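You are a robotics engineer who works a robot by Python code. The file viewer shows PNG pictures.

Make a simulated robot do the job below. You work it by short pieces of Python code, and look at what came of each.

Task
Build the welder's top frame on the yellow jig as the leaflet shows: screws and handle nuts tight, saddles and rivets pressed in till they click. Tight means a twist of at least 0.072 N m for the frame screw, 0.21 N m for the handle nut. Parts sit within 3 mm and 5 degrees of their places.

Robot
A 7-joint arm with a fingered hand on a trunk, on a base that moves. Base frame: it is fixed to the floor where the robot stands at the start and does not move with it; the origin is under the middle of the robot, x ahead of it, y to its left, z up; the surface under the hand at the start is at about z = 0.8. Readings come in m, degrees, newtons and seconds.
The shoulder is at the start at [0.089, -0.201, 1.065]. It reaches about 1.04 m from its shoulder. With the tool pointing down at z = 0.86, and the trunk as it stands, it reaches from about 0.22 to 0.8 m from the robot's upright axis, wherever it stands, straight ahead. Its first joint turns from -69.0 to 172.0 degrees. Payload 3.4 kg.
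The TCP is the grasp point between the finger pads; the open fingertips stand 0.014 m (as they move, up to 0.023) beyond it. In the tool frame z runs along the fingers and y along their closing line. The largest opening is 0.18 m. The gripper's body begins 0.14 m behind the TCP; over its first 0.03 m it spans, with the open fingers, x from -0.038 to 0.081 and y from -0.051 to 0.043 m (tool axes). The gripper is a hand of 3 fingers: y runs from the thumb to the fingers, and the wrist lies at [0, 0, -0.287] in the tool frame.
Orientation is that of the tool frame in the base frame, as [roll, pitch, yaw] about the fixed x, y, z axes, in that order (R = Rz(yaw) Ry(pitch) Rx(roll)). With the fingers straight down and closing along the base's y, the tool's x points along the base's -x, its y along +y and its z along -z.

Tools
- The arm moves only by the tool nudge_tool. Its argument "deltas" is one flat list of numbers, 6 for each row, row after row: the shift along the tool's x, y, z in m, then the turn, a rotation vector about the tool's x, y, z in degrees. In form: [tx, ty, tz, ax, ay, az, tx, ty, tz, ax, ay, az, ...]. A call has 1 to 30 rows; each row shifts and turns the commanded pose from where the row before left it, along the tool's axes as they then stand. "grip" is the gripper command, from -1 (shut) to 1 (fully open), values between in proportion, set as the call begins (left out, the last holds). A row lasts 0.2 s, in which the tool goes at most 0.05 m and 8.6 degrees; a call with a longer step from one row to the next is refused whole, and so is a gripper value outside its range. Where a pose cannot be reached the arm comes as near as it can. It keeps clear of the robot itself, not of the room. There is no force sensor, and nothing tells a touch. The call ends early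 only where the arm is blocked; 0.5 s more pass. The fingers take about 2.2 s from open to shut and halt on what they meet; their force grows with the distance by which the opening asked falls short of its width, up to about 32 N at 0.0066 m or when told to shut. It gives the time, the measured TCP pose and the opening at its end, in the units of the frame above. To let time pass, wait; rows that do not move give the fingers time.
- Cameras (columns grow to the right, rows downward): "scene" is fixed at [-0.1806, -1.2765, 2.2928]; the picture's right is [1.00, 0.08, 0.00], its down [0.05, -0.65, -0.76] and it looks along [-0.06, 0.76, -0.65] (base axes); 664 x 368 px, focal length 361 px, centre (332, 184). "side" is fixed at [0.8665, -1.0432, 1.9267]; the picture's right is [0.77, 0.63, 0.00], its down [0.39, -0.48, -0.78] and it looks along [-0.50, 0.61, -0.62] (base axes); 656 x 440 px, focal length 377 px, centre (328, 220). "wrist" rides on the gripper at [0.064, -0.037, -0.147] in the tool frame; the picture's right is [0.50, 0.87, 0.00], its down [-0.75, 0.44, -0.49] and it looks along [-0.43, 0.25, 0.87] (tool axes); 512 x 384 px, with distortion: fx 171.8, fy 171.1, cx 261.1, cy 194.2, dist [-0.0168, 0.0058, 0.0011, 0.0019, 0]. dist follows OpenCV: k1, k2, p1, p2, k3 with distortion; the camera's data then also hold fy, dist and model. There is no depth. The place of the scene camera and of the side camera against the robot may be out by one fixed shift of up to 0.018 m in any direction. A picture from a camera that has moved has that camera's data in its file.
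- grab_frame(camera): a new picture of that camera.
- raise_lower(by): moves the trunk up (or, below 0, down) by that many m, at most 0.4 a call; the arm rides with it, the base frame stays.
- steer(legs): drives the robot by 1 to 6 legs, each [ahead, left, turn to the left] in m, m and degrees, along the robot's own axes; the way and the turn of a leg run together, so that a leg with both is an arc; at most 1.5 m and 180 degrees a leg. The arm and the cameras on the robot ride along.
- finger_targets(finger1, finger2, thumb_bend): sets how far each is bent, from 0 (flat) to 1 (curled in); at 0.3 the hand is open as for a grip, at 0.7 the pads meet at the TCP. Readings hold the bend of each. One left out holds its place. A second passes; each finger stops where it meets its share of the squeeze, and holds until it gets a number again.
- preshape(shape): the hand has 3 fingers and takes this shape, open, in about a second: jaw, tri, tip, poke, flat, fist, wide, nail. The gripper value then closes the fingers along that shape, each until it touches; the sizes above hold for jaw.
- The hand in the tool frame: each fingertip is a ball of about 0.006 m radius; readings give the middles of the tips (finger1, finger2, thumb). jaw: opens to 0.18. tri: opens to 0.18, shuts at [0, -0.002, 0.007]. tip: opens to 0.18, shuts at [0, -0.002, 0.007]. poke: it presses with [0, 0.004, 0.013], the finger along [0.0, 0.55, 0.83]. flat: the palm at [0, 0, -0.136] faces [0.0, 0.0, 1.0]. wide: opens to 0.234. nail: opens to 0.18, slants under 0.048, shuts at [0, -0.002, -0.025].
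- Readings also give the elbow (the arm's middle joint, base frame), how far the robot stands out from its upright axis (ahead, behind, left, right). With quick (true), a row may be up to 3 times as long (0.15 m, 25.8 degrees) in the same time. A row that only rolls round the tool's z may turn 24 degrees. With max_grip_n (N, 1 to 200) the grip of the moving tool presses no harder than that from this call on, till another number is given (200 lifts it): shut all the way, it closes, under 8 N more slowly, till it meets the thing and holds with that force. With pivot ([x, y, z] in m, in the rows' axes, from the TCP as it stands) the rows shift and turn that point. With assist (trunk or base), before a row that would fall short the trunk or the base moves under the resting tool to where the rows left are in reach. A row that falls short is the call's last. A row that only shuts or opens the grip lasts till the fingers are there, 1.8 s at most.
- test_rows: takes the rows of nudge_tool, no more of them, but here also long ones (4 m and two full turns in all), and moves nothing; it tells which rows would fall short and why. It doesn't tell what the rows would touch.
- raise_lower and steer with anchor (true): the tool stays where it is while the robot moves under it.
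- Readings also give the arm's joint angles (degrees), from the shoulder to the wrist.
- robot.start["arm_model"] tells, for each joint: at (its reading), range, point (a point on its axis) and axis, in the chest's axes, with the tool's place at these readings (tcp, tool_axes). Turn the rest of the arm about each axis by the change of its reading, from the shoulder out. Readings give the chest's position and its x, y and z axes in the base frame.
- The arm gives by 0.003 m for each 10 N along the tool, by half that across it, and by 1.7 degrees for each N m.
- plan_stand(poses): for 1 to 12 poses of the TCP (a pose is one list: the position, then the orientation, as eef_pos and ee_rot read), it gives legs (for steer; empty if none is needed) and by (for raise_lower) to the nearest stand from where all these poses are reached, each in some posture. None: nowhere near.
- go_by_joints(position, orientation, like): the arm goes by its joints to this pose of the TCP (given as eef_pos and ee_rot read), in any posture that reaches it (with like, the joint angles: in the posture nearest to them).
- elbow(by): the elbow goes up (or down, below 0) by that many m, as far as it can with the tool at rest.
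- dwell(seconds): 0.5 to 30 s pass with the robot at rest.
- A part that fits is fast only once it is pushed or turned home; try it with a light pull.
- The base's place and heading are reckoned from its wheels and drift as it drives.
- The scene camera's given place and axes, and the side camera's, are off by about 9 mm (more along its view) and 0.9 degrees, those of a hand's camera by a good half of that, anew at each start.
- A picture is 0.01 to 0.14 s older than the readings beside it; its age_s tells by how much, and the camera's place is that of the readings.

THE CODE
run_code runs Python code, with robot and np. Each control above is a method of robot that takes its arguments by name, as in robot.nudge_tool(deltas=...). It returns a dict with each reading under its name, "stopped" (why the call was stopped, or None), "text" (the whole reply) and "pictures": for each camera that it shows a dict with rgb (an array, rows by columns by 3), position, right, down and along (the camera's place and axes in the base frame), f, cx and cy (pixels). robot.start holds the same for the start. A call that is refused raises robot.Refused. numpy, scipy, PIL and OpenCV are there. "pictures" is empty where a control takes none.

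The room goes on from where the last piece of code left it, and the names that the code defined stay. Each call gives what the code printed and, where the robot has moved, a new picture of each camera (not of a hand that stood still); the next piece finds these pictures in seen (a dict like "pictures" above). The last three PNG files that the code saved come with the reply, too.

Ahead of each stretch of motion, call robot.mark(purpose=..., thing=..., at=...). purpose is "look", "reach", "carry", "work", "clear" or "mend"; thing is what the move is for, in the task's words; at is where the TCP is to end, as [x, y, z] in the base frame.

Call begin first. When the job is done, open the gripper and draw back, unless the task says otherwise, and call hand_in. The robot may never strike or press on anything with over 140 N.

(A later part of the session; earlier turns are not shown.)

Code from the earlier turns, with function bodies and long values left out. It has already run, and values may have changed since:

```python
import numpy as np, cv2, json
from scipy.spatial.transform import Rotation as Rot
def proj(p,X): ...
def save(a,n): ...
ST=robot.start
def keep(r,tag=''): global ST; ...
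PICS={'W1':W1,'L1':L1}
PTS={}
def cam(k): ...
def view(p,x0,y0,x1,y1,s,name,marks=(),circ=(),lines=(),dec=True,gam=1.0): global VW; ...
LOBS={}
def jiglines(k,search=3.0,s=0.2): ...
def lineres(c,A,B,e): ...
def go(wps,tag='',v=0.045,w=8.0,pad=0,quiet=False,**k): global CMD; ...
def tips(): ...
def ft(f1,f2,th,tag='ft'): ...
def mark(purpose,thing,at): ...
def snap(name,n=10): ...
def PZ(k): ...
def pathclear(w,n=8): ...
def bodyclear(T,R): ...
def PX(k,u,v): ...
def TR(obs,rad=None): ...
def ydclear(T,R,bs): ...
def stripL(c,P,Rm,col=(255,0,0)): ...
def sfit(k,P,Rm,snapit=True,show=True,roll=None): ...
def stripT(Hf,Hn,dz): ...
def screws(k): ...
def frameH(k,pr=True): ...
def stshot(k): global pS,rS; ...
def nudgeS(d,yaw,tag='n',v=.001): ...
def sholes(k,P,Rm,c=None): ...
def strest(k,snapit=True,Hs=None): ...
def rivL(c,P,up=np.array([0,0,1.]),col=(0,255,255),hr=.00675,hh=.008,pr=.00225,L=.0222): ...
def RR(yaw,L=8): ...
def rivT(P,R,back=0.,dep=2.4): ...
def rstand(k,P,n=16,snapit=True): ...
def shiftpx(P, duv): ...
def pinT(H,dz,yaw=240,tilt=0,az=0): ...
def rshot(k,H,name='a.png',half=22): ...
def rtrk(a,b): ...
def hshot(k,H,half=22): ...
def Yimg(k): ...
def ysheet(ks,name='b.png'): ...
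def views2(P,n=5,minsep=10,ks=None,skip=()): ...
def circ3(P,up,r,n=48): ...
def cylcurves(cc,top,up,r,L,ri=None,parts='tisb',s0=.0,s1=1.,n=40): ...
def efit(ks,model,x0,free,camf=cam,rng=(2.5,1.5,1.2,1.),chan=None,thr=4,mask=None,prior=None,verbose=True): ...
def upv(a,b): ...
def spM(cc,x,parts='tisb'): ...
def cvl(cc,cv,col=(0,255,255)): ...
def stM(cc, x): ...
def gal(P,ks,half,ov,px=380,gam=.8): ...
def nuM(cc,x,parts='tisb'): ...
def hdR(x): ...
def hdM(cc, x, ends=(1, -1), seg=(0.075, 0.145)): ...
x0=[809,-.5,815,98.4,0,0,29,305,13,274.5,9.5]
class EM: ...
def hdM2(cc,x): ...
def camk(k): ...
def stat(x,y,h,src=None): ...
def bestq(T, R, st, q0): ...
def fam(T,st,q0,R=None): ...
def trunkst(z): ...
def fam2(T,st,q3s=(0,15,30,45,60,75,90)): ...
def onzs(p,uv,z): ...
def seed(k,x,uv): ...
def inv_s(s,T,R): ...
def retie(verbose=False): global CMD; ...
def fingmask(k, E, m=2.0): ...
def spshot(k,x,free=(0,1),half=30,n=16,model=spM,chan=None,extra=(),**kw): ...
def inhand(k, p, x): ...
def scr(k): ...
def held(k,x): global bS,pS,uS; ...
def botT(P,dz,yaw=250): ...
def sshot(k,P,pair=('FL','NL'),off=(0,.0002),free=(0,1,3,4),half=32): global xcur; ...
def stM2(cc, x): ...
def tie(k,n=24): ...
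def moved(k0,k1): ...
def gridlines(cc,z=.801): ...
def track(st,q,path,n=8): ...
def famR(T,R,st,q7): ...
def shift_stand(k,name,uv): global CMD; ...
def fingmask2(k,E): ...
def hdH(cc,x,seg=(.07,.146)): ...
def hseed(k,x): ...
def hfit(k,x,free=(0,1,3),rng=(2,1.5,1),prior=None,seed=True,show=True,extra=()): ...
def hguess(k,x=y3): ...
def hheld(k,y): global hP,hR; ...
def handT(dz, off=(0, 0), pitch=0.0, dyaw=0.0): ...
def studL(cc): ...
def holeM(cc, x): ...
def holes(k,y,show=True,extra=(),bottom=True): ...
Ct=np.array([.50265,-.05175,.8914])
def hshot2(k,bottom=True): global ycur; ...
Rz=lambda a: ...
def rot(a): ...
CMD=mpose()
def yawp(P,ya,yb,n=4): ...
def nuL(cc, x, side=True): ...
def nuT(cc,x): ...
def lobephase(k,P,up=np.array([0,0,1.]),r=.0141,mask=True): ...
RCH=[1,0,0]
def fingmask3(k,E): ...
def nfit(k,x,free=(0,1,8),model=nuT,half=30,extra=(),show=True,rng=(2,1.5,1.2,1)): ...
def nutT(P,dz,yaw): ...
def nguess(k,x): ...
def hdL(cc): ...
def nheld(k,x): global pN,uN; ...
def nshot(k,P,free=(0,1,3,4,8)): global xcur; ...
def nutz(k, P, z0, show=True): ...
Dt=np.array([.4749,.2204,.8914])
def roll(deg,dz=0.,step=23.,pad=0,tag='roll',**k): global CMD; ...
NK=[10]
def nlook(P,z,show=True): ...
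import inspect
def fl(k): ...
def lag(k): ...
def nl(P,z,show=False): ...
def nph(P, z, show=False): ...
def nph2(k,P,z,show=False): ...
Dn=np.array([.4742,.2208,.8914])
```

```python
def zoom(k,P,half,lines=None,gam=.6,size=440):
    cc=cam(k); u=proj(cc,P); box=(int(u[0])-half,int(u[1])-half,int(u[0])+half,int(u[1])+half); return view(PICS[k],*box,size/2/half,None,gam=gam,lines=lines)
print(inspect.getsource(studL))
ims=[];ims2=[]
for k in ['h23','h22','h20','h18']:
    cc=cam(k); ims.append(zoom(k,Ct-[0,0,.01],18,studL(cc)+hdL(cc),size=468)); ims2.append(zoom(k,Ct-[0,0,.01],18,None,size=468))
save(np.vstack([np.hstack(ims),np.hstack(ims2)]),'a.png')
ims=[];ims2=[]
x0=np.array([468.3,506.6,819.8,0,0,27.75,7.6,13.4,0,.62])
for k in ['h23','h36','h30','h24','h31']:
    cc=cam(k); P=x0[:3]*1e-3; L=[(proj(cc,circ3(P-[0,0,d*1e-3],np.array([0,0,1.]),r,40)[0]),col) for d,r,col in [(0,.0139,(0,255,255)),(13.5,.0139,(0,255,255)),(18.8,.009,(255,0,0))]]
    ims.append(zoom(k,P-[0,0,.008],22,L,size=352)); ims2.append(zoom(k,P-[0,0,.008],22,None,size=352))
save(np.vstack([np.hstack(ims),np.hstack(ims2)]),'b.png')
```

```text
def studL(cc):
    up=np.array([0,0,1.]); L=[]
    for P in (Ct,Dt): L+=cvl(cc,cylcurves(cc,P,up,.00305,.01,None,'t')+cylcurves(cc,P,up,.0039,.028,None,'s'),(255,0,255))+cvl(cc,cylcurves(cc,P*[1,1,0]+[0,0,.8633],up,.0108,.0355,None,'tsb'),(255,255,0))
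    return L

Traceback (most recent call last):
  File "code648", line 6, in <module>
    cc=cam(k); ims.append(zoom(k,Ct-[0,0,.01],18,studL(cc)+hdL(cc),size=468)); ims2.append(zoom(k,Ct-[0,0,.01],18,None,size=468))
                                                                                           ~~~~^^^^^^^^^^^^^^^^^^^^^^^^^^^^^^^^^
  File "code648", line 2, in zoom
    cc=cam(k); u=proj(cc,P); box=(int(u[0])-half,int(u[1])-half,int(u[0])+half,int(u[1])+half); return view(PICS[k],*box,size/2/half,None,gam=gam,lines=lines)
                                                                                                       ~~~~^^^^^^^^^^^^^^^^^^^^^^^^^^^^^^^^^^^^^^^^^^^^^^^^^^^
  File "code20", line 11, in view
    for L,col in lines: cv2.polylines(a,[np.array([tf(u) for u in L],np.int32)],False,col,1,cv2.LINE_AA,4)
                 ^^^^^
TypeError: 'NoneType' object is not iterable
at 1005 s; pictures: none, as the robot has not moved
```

```python
def zoom(k,P,half,lines=(),gam=.6,size=440):
    cc=cam(k); u=proj(cc,P); box=(int(u[0])-half,int(u[1])-half,int(u[0])+half,int(u[1])+half); return view(PICS[k],*box,size/2/half,None,gam=gam,lines=lines)
ims=[];ims2=[]
for k in ['h23','h22','h20','h18']:
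    cc=cam(k); ims.append(zoom(k,Ct-[0,0,.01],18,studL(cc)+hdL(cc),size=468)); ims2.append(zoom(k,Ct-[0,0,.01],18,size=468))
save(np.vstack([np.hstack(ims),np.hstack(ims2)]),'a.png')
ims=[];ims2=[]
x0=np.array([468.3,506.6,819.8,0,0,27.75,7.6,13.4,0,.62])
for k in ['h23','h36','h30','h24','h31']:
    cc=cam(k); P=x0[:3]*1e-3; L=[(proj(cc,circ3(P-[0,0,d*1e-3],np.array([0,0,1.]),r,40)[0]),col) for d,r,col in [(0,.0139,(0,255,255)),(13.5,.0139,(0,255,255)),(18.8,.009,(255,0,0))]]
    ims.append(zoom(k,P-[0,0,.008],22,L,size=352)); ims2.append(zoom(k,P-[0,0,.008],22,size=352))
save(np.vstack([np.hstack(ims),np.hstack(ims2)]),'b.png')
```

```text
at 1005 s; pictures: a.png, b.png
```

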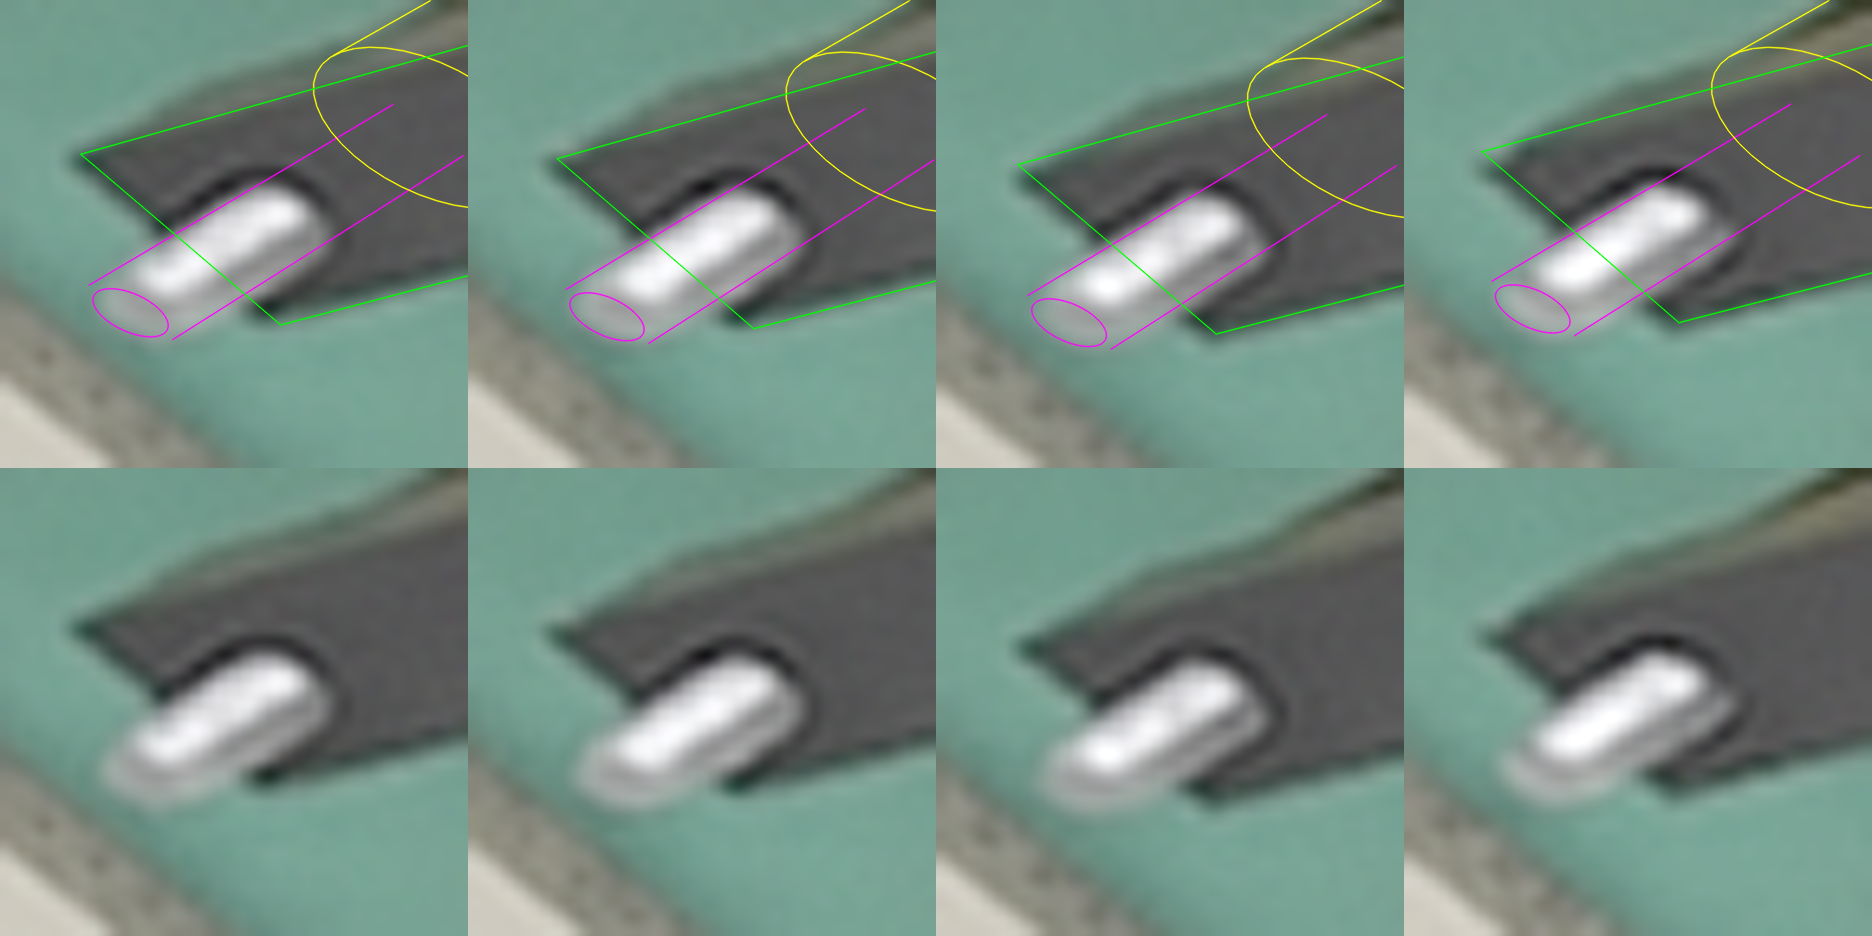

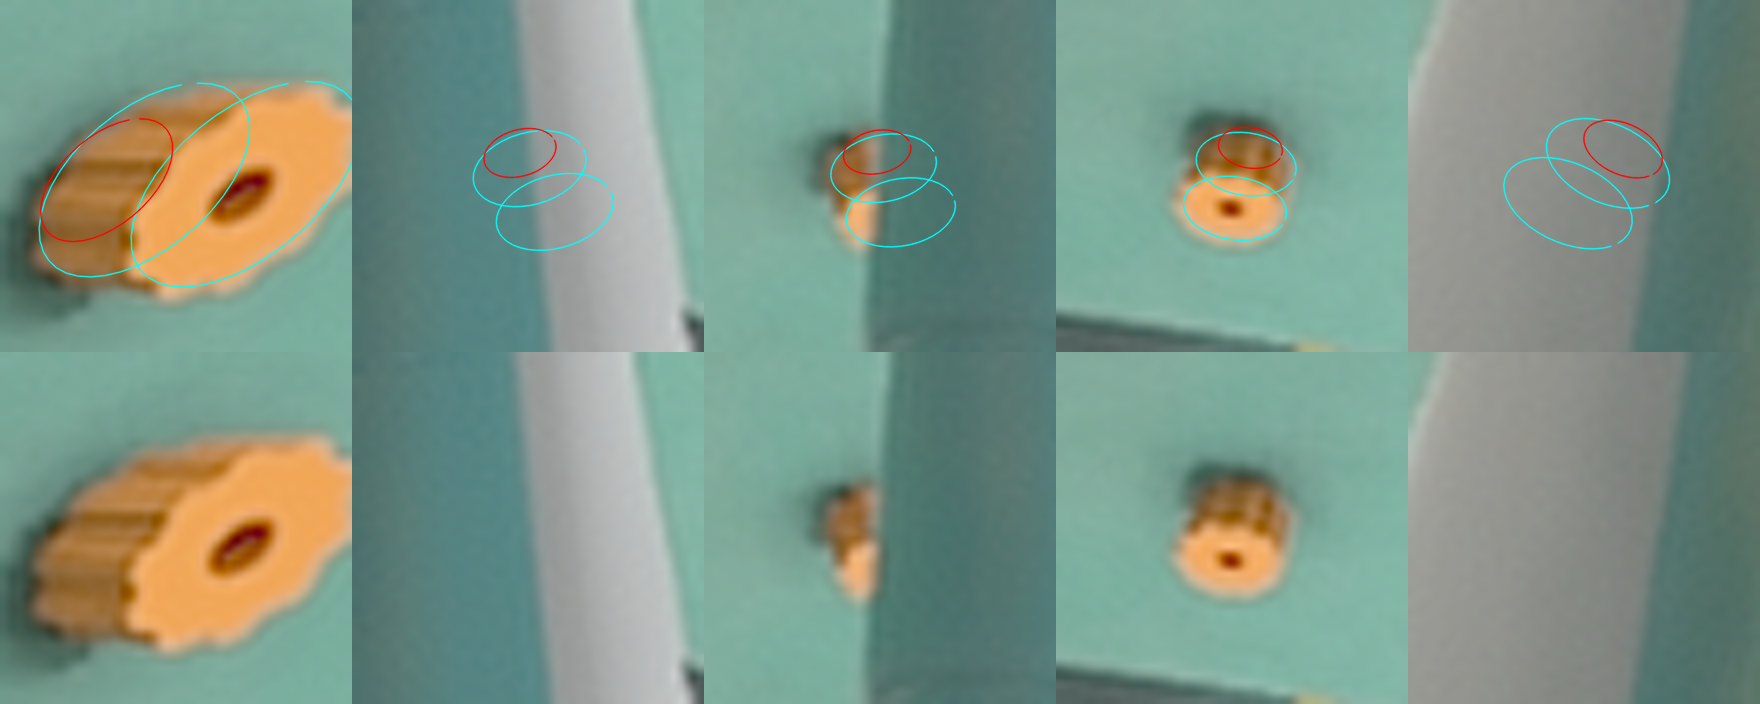

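```python
ft(.62,.62,.62); y=nph(Dn,898.,True); print(ST['joint angles'])
```

```text
t 1006.1 None w 0.0274 bend [0.62, 0.62, 0.62] tips [[20.9, 12.2, 7.7], [-22.3, 12.4, 6.5], [-0.5, -25.1, 7.9]] err [1.9 2.3 0.4]
h37 t 1006.1 phase 20.8 21.1 yaw 198.3 lag 0.28 off [ 0.  -0.1] toward cam 0.0 pose-cmd [1.5 1.8 0.4] z 899.1 q7 105.9 [[20.9, 12.2, 7.7], [-22.3, 12.4, 6.5], [-0.5, -25.1, 7.9]]
[-30.1, 72.7, 50.1, 86.4, -106.1, 103.4, 105.9]
at 1006 s; pictures: scene, wrist, side, a.png
```

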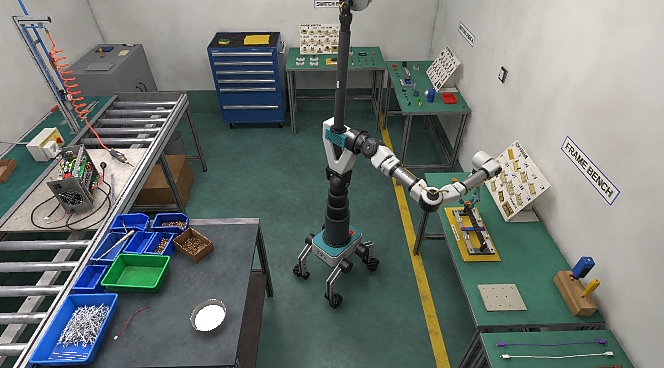

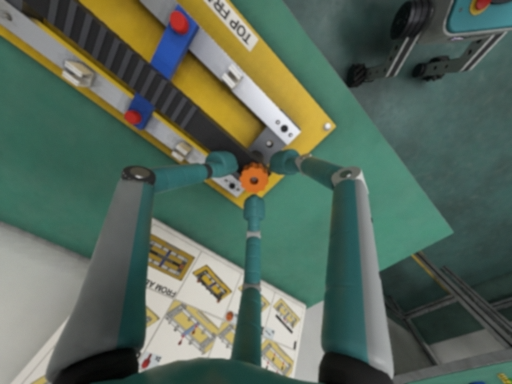

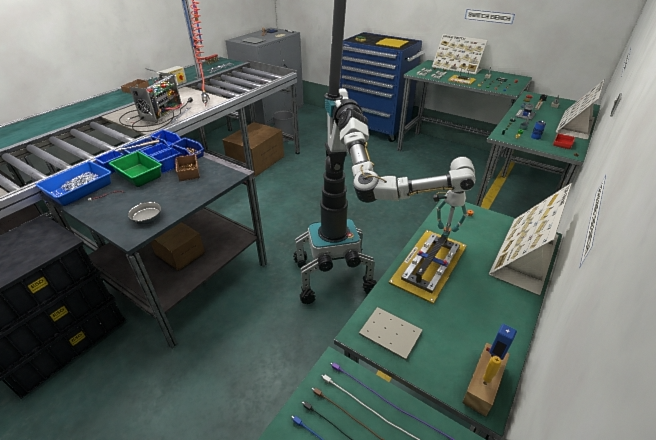

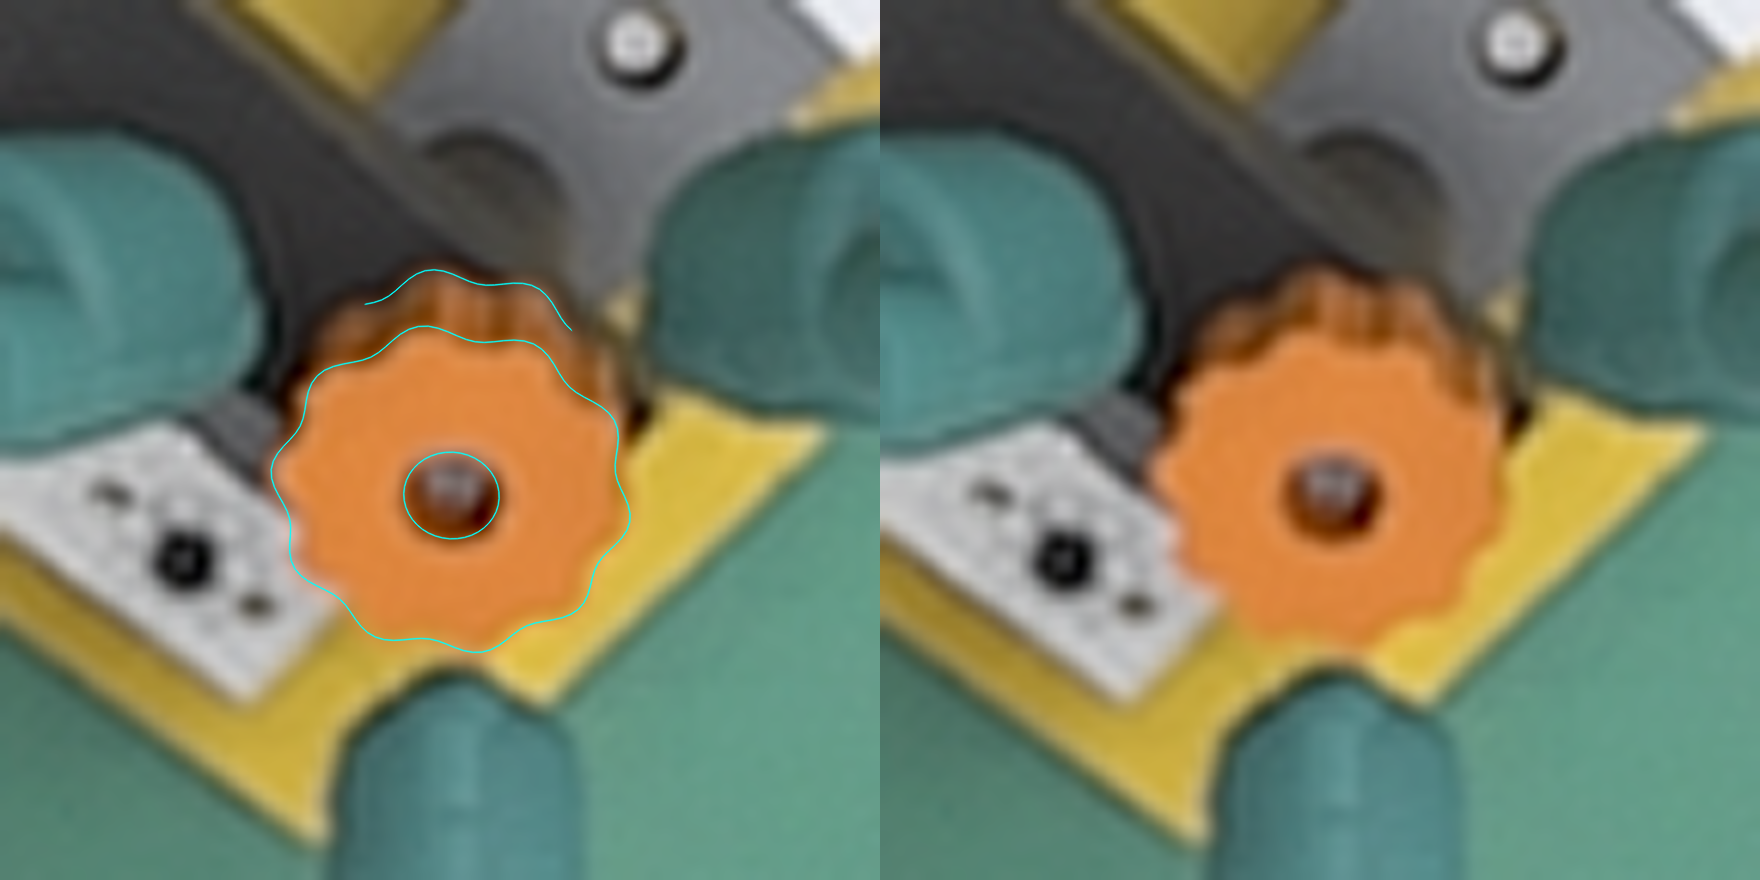

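```python
roll(-108,dz=-2.5); nph(Dn,898.)
ft(.667,.667,.667); nph(Dn,898.)
go([(CMD[0]-[0,0,.005],CMD[1])],'press',pad=0); nph(Dn,898.)
r=keep(robot.dwell(seconds=1.0),'dwell'); nph(Dn,898.,True)
```

```text
t 1008.0 pos [475.  221.9 901.6] q [ -36.    74.2   53.5   86.3 -103.6  101.4   -1.3] err [1.8 2.9 0.4] [-0.   -0.15  0.09]
h38 t 1008.0 phase 20.6 20.6 yaw 306.1 lag 0.12 off [ 0.  -0.3] toward cam 0.2 pose-cmd [1.4 2.  1.1] z 902.3 q7 -1.3 [[20.9, 12.2, 7.7], [-22.3, 12.4, 6.5], [-0.5, -25.1, 7.9]]
t 1009.2 None w 0.0145 bend [0.65, 0.65, 0.66] tips [[15.1, 8.4, 8.2], [-15.7, 10.0, 7.3], [0.3, -17.0, 8.0]] err [1.9 3.2 0.5]
h39 t 1009.2 phase 21.0 20.5 yaw 306.1 lag 0.08 off [-0.2 -0.4] toward cam 0.1 pose-cmd [1.5 2.2 1.3] z 902.4 q7 -1.3 [[15.1, 8.4, 8.2], [-15.7, 10.0, 7.3], [0.3, -17.0, 8.0]]
t 1010.0 pos [475.7 221.1 900.3] w 0.0161 q [ -36   74   53   86 -104  101   -1] err [2.4 2.1 4.1] [ 0.01 -0.51  0.1 ]
h40 t 1010.0 phase 20.9 20.6 yaw 306.1 lag 0.10 off [ 0.1 -0.1] toward cam 0.1 pose-cmd [1.4 2.5 4.6] z 900.8 q7 -1.3 [[16.5, 9.1, 8.2], [-15.9, 9.5, 7.4], [0.3, -17.0, 8.0]]
h41 t 1011.0 phase 20.2 20.0 yaw 306.1 lag 0.14 off [ 0.2 -0.2] toward cam 0.3 pose-cmd [1.6 2.3 4.2] z 900.4 q7 -1.3 [[14.7, 8.9, 7.7], [-15.8, 7.4, 7.3], [0.3, -17.0, 6.6]]
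at 1011 s; pictures: scene, wrist, side, a.png
```

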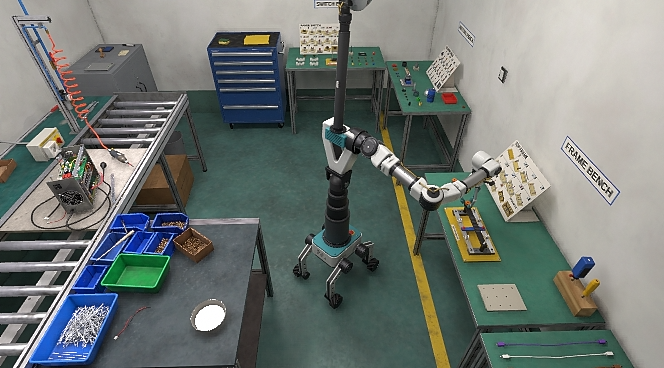

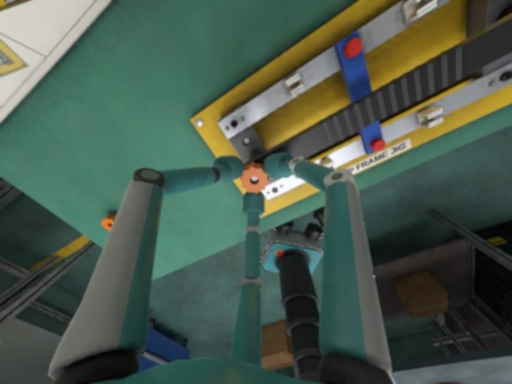

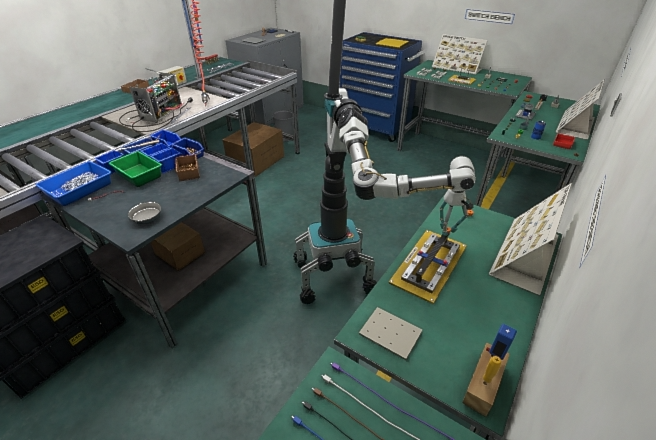

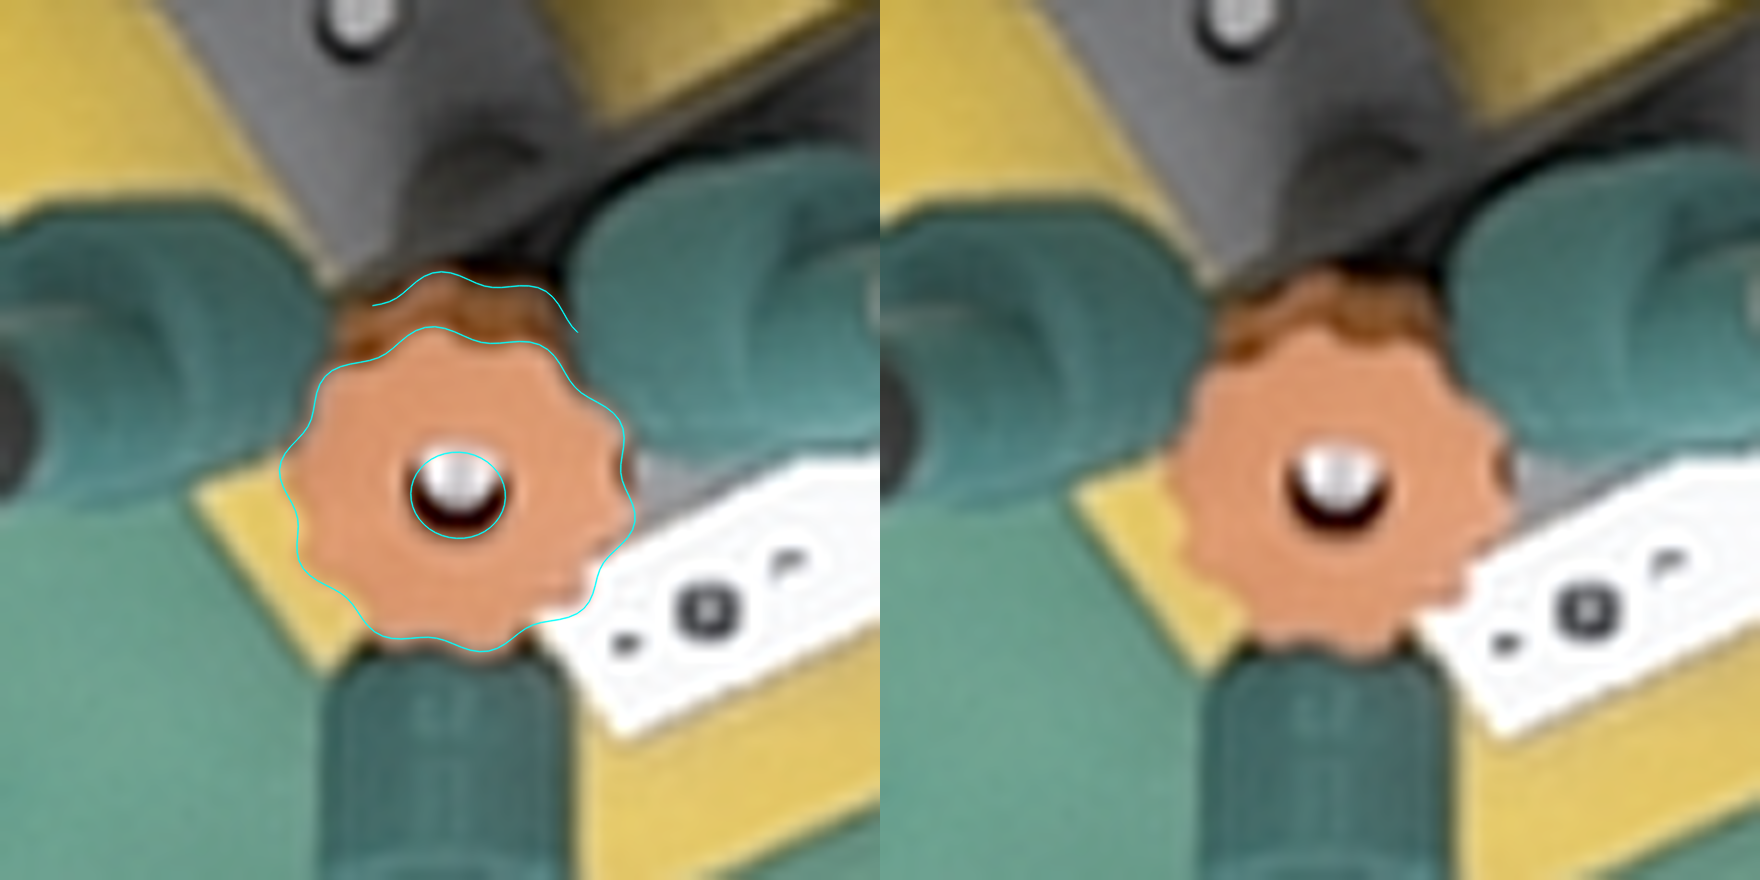

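```python
def ftrack(k,k0):
    # image shift of the three end joints against picture k0 (the camera rides with the hand)
    out=[]
    for (cx,cy,hw,hh) in FP:
        A=PICS[k0]['f32'].astype(np.float32); B=PICS[k]['f32'].astype(np.float32); s=4
        a=cv2.resize(A[cy-hh:cy+hh+1,cx-hw:cx+hw+1],None,fx=s,fy=s,interpolation=cv2.INTER_CUBIC); b=cv2.resize(B[cy-hh-14:cy+hh+15,cx-hw-14:cx+hw+15],None,fx=s,fy=s,interpolation=cv2.INTER_CUBIC)
        m=cv2.matchTemplate(b,a,cv2.TM_CCOEFF_NORMED); _,v,_,p=cv2.minMaxLoc(m); out.append((p[0]/s-14,p[1]/s-14,round(v,2)))
    return out
FP=[(297,163,6,3),(254,229,3,6),(216,175,6,4)]
save(view(PICS['h41'],195,140,325,245,8,None,gam=.8,lines=[(np.array([(cx-hw,cy-hh),(cx+hw,cy-hh),(cx+hw,cy+hh),(cx-hw,cy+hh),(cx-hw,cy-hh)],float),(255,0,0)) for cx,cy,hw,hh in FP]),'b.png')
for k in ['h25','h26','h32','h33','h34','h35','h36','h39','h40']: print(k,ftrack(k,'h41'))
for i in range(4):
    roll(6,dz=-1.5 if i==0 else 0); nph(Dn,898.,i==3); print('     ',ftrack('h%d'%(NK[0]-1),'h41'))
```

```text
h25 [(-1.25, 0.25, 0.96), (-2.0, -1.0, 0.92), (0.5, 0.25, 0.96)]
h26 [(-1.25, 2.75, 0.9), (-2.0, 0.0, 0.92), (-0.25, -1.25, 0.93)]
h32 [(-0.25, 0.25, 0.99), (0.5, -0.75, 1.0), (0.5, 0.0, 0.99)]
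h33 [(-0.75, 1.75, 0.98), (-1.0, 0.0, 0.98), (0.75, 0.0, 0.98)]
h34 [(-1.75, -2.0, 0.96), (-3.25, 0.0, 0.92), (0.0, -0.75, 0.97)]
h35 [(-2.75, -6.5, 0.89), (4.25, -0.25, 0.93), (1.25, 0.0, 0.93)]
h36 [(1.25, 3.5, 0.86), (10.25, -1.75, 0.94), (0.5, -0.25, 0.87)]
h39 [(-0.25, 0.25, 1.0), (1.0, -0.75, 0.99), (0.5, 0.0, 1.0)]
h40 [(0.5, 0.0, 1.0), (0.75, 0.25, 0.99), (-0.25, 0.0, 1.0)]
t 1011.9 pos [475.4 221.2 900.3] q [ -35.6   74.1   52.9   86.3 -103.8  101.1    4.3] err [2.2 2.2 2.6] [-0.05 -0.28  0.49]
h42 t 1011.9 phase 18.5 19.6 yaw 300.5 lag 0.52 off [-0.1 -0.1] toward cam -0.0 pose-cmd [1.4 2.6 3. ] z 900.7 q7 4.3 [[15.8, 7.9, 8.3], [-14.6, 8.1, 7.1], [0.3, -17.0, 6.6]]
      [(-0.5, -1.25, 0.99), (0.5, -0.25, 0.99), (0.25, 0.0, 1.0)]
t 1012.6 pos [475.4 221.3 900.5] q [ -35.1   74.1   52.6   86.3 -104.   101.3   10. ] err [2.2 2.3 2.8] [-0.08 -0.27  0.89]
h43 t 1012.6 phase 20.6 20.3 yaw 294.8 lag 0.79 off [-0.3  0.1] toward cam -0.3 pose-cmd [1.3 2.4 3.2] z 900.9 q7 10.0 [[17.1, 6.1, 7.2], [-13.8, 10.4, 6.7], [0.3, -17.0, 6.6]]
      [(-1.0, -2.25, 0.99), (0.75, -0.75, 0.99), (0.5, 0.0, 0.99)]
t 1013.4 pos [475.3 221.5 900.2] q [ -34.7   73.9   52.3   86.2 -104.1  101.4   16. ] err [2.1 2.5 2.5] [-0.01 -0.23  0.59]
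h44 t 1013.4 phase 21.7 20.7 yaw 288.7 lag 0.69 off [ 0. -0.] toward cam 0.0 pose-cmd [1.3 2.6 2.9] z 900.6 q7 16.0 [[18.1, 5.0, 7.5], [-13.4, 9.9, 6.5], [-0.2, -16.9, 8.0]]
      [(-1.75, -3.25, 0.99), (1.75, -1.0, 0.98), (0.25, 0.0, 0.99)]
t 1014.2 pos [475.2 221.6 900.9] q [ -34.2   73.8   52.1   86.3 -104.3  101.6   22.1] err [2.  2.6 3.2] [-0.04 -0.22  0.59]
h45 t 1014.2 phase 21.3 20.6 yaw 282.6 lag 0.62 off [-0.1 -0.1] toward cam 0.0 pose-cmd [1.4 3.  3.1] z 900.8 q7 22.1 [[17.1, 3.9, 7.7], [-11.6, 10.5, 7.2], [-0.2, -16.9, 8.0]]
      [(-2.75, -4.25, 0.98), (2.5, -1.25, 0.97), (0.5, 0.0, 0.99)]
at 1014 s; pictures: scene, wrist, side, b.png, a.png
```

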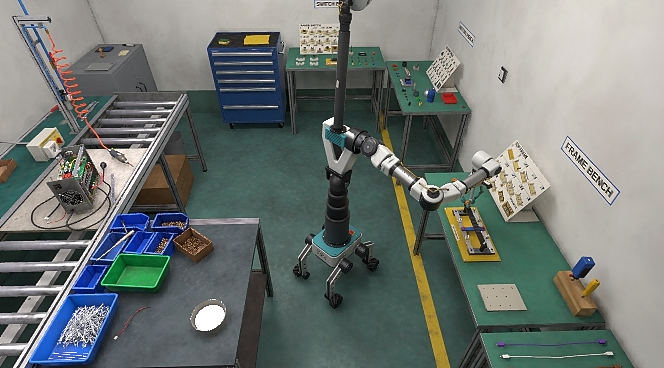

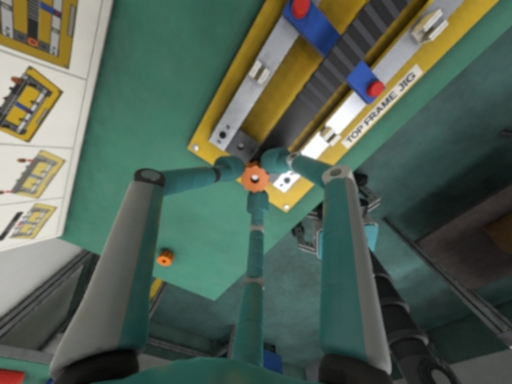

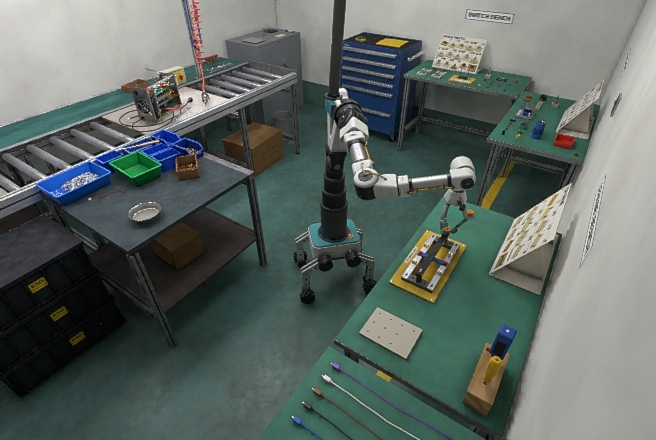

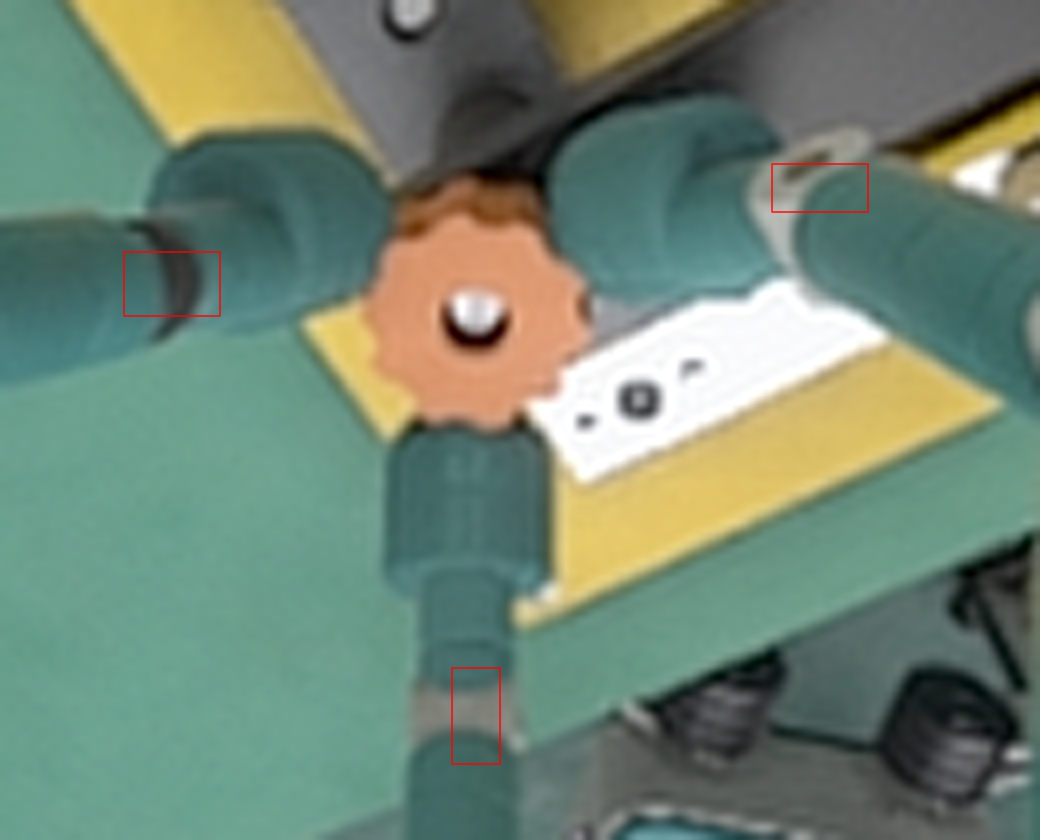

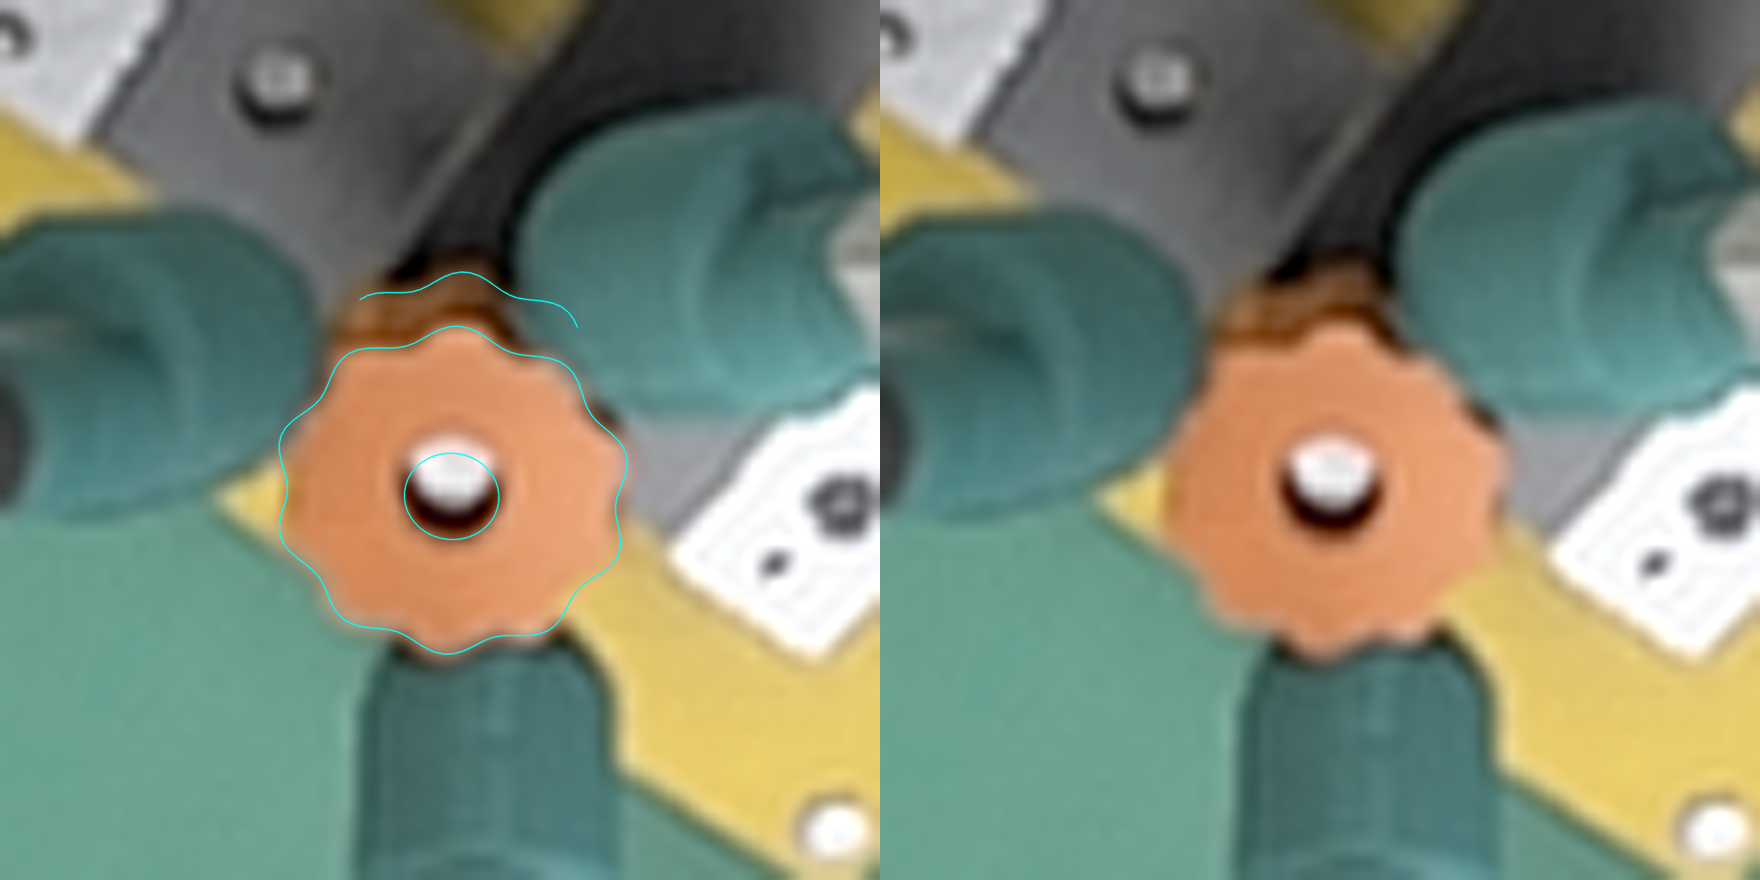

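```python
mark('clear','handle nut',CMD[0])
ft(.62,.62,.62); y=nph(Dn,898.,True); print(ST['joint angles'])
```

```text
t 1015.3 None w 0.0274 bend [0.62, 0.62, 0.62] tips [[20.8, 12.0, 6.6], [-20.8, 12.2, 7.2], [0.0, -24.8, 6.3]] err [0.9 0.4 1.6]
h46 t 1015.3 phase 21.6 20.4 yaw 282.1 lag 0.13 off [-0.3 -0.1] toward cam -0.0 pose-cmd [1.1 1.8 1.4] z 899.1 q7 22.6 [[20.8, 12.0, 6.6], [-20.8, 12.2, 7.2], [0.0, -24.8, 6.3]]
[-34.2, 73.7, 52.1, 86.5, -104.5, 101.7, 22.6]
at 1015 s; pictures: scene, wrist, side, a.png
```

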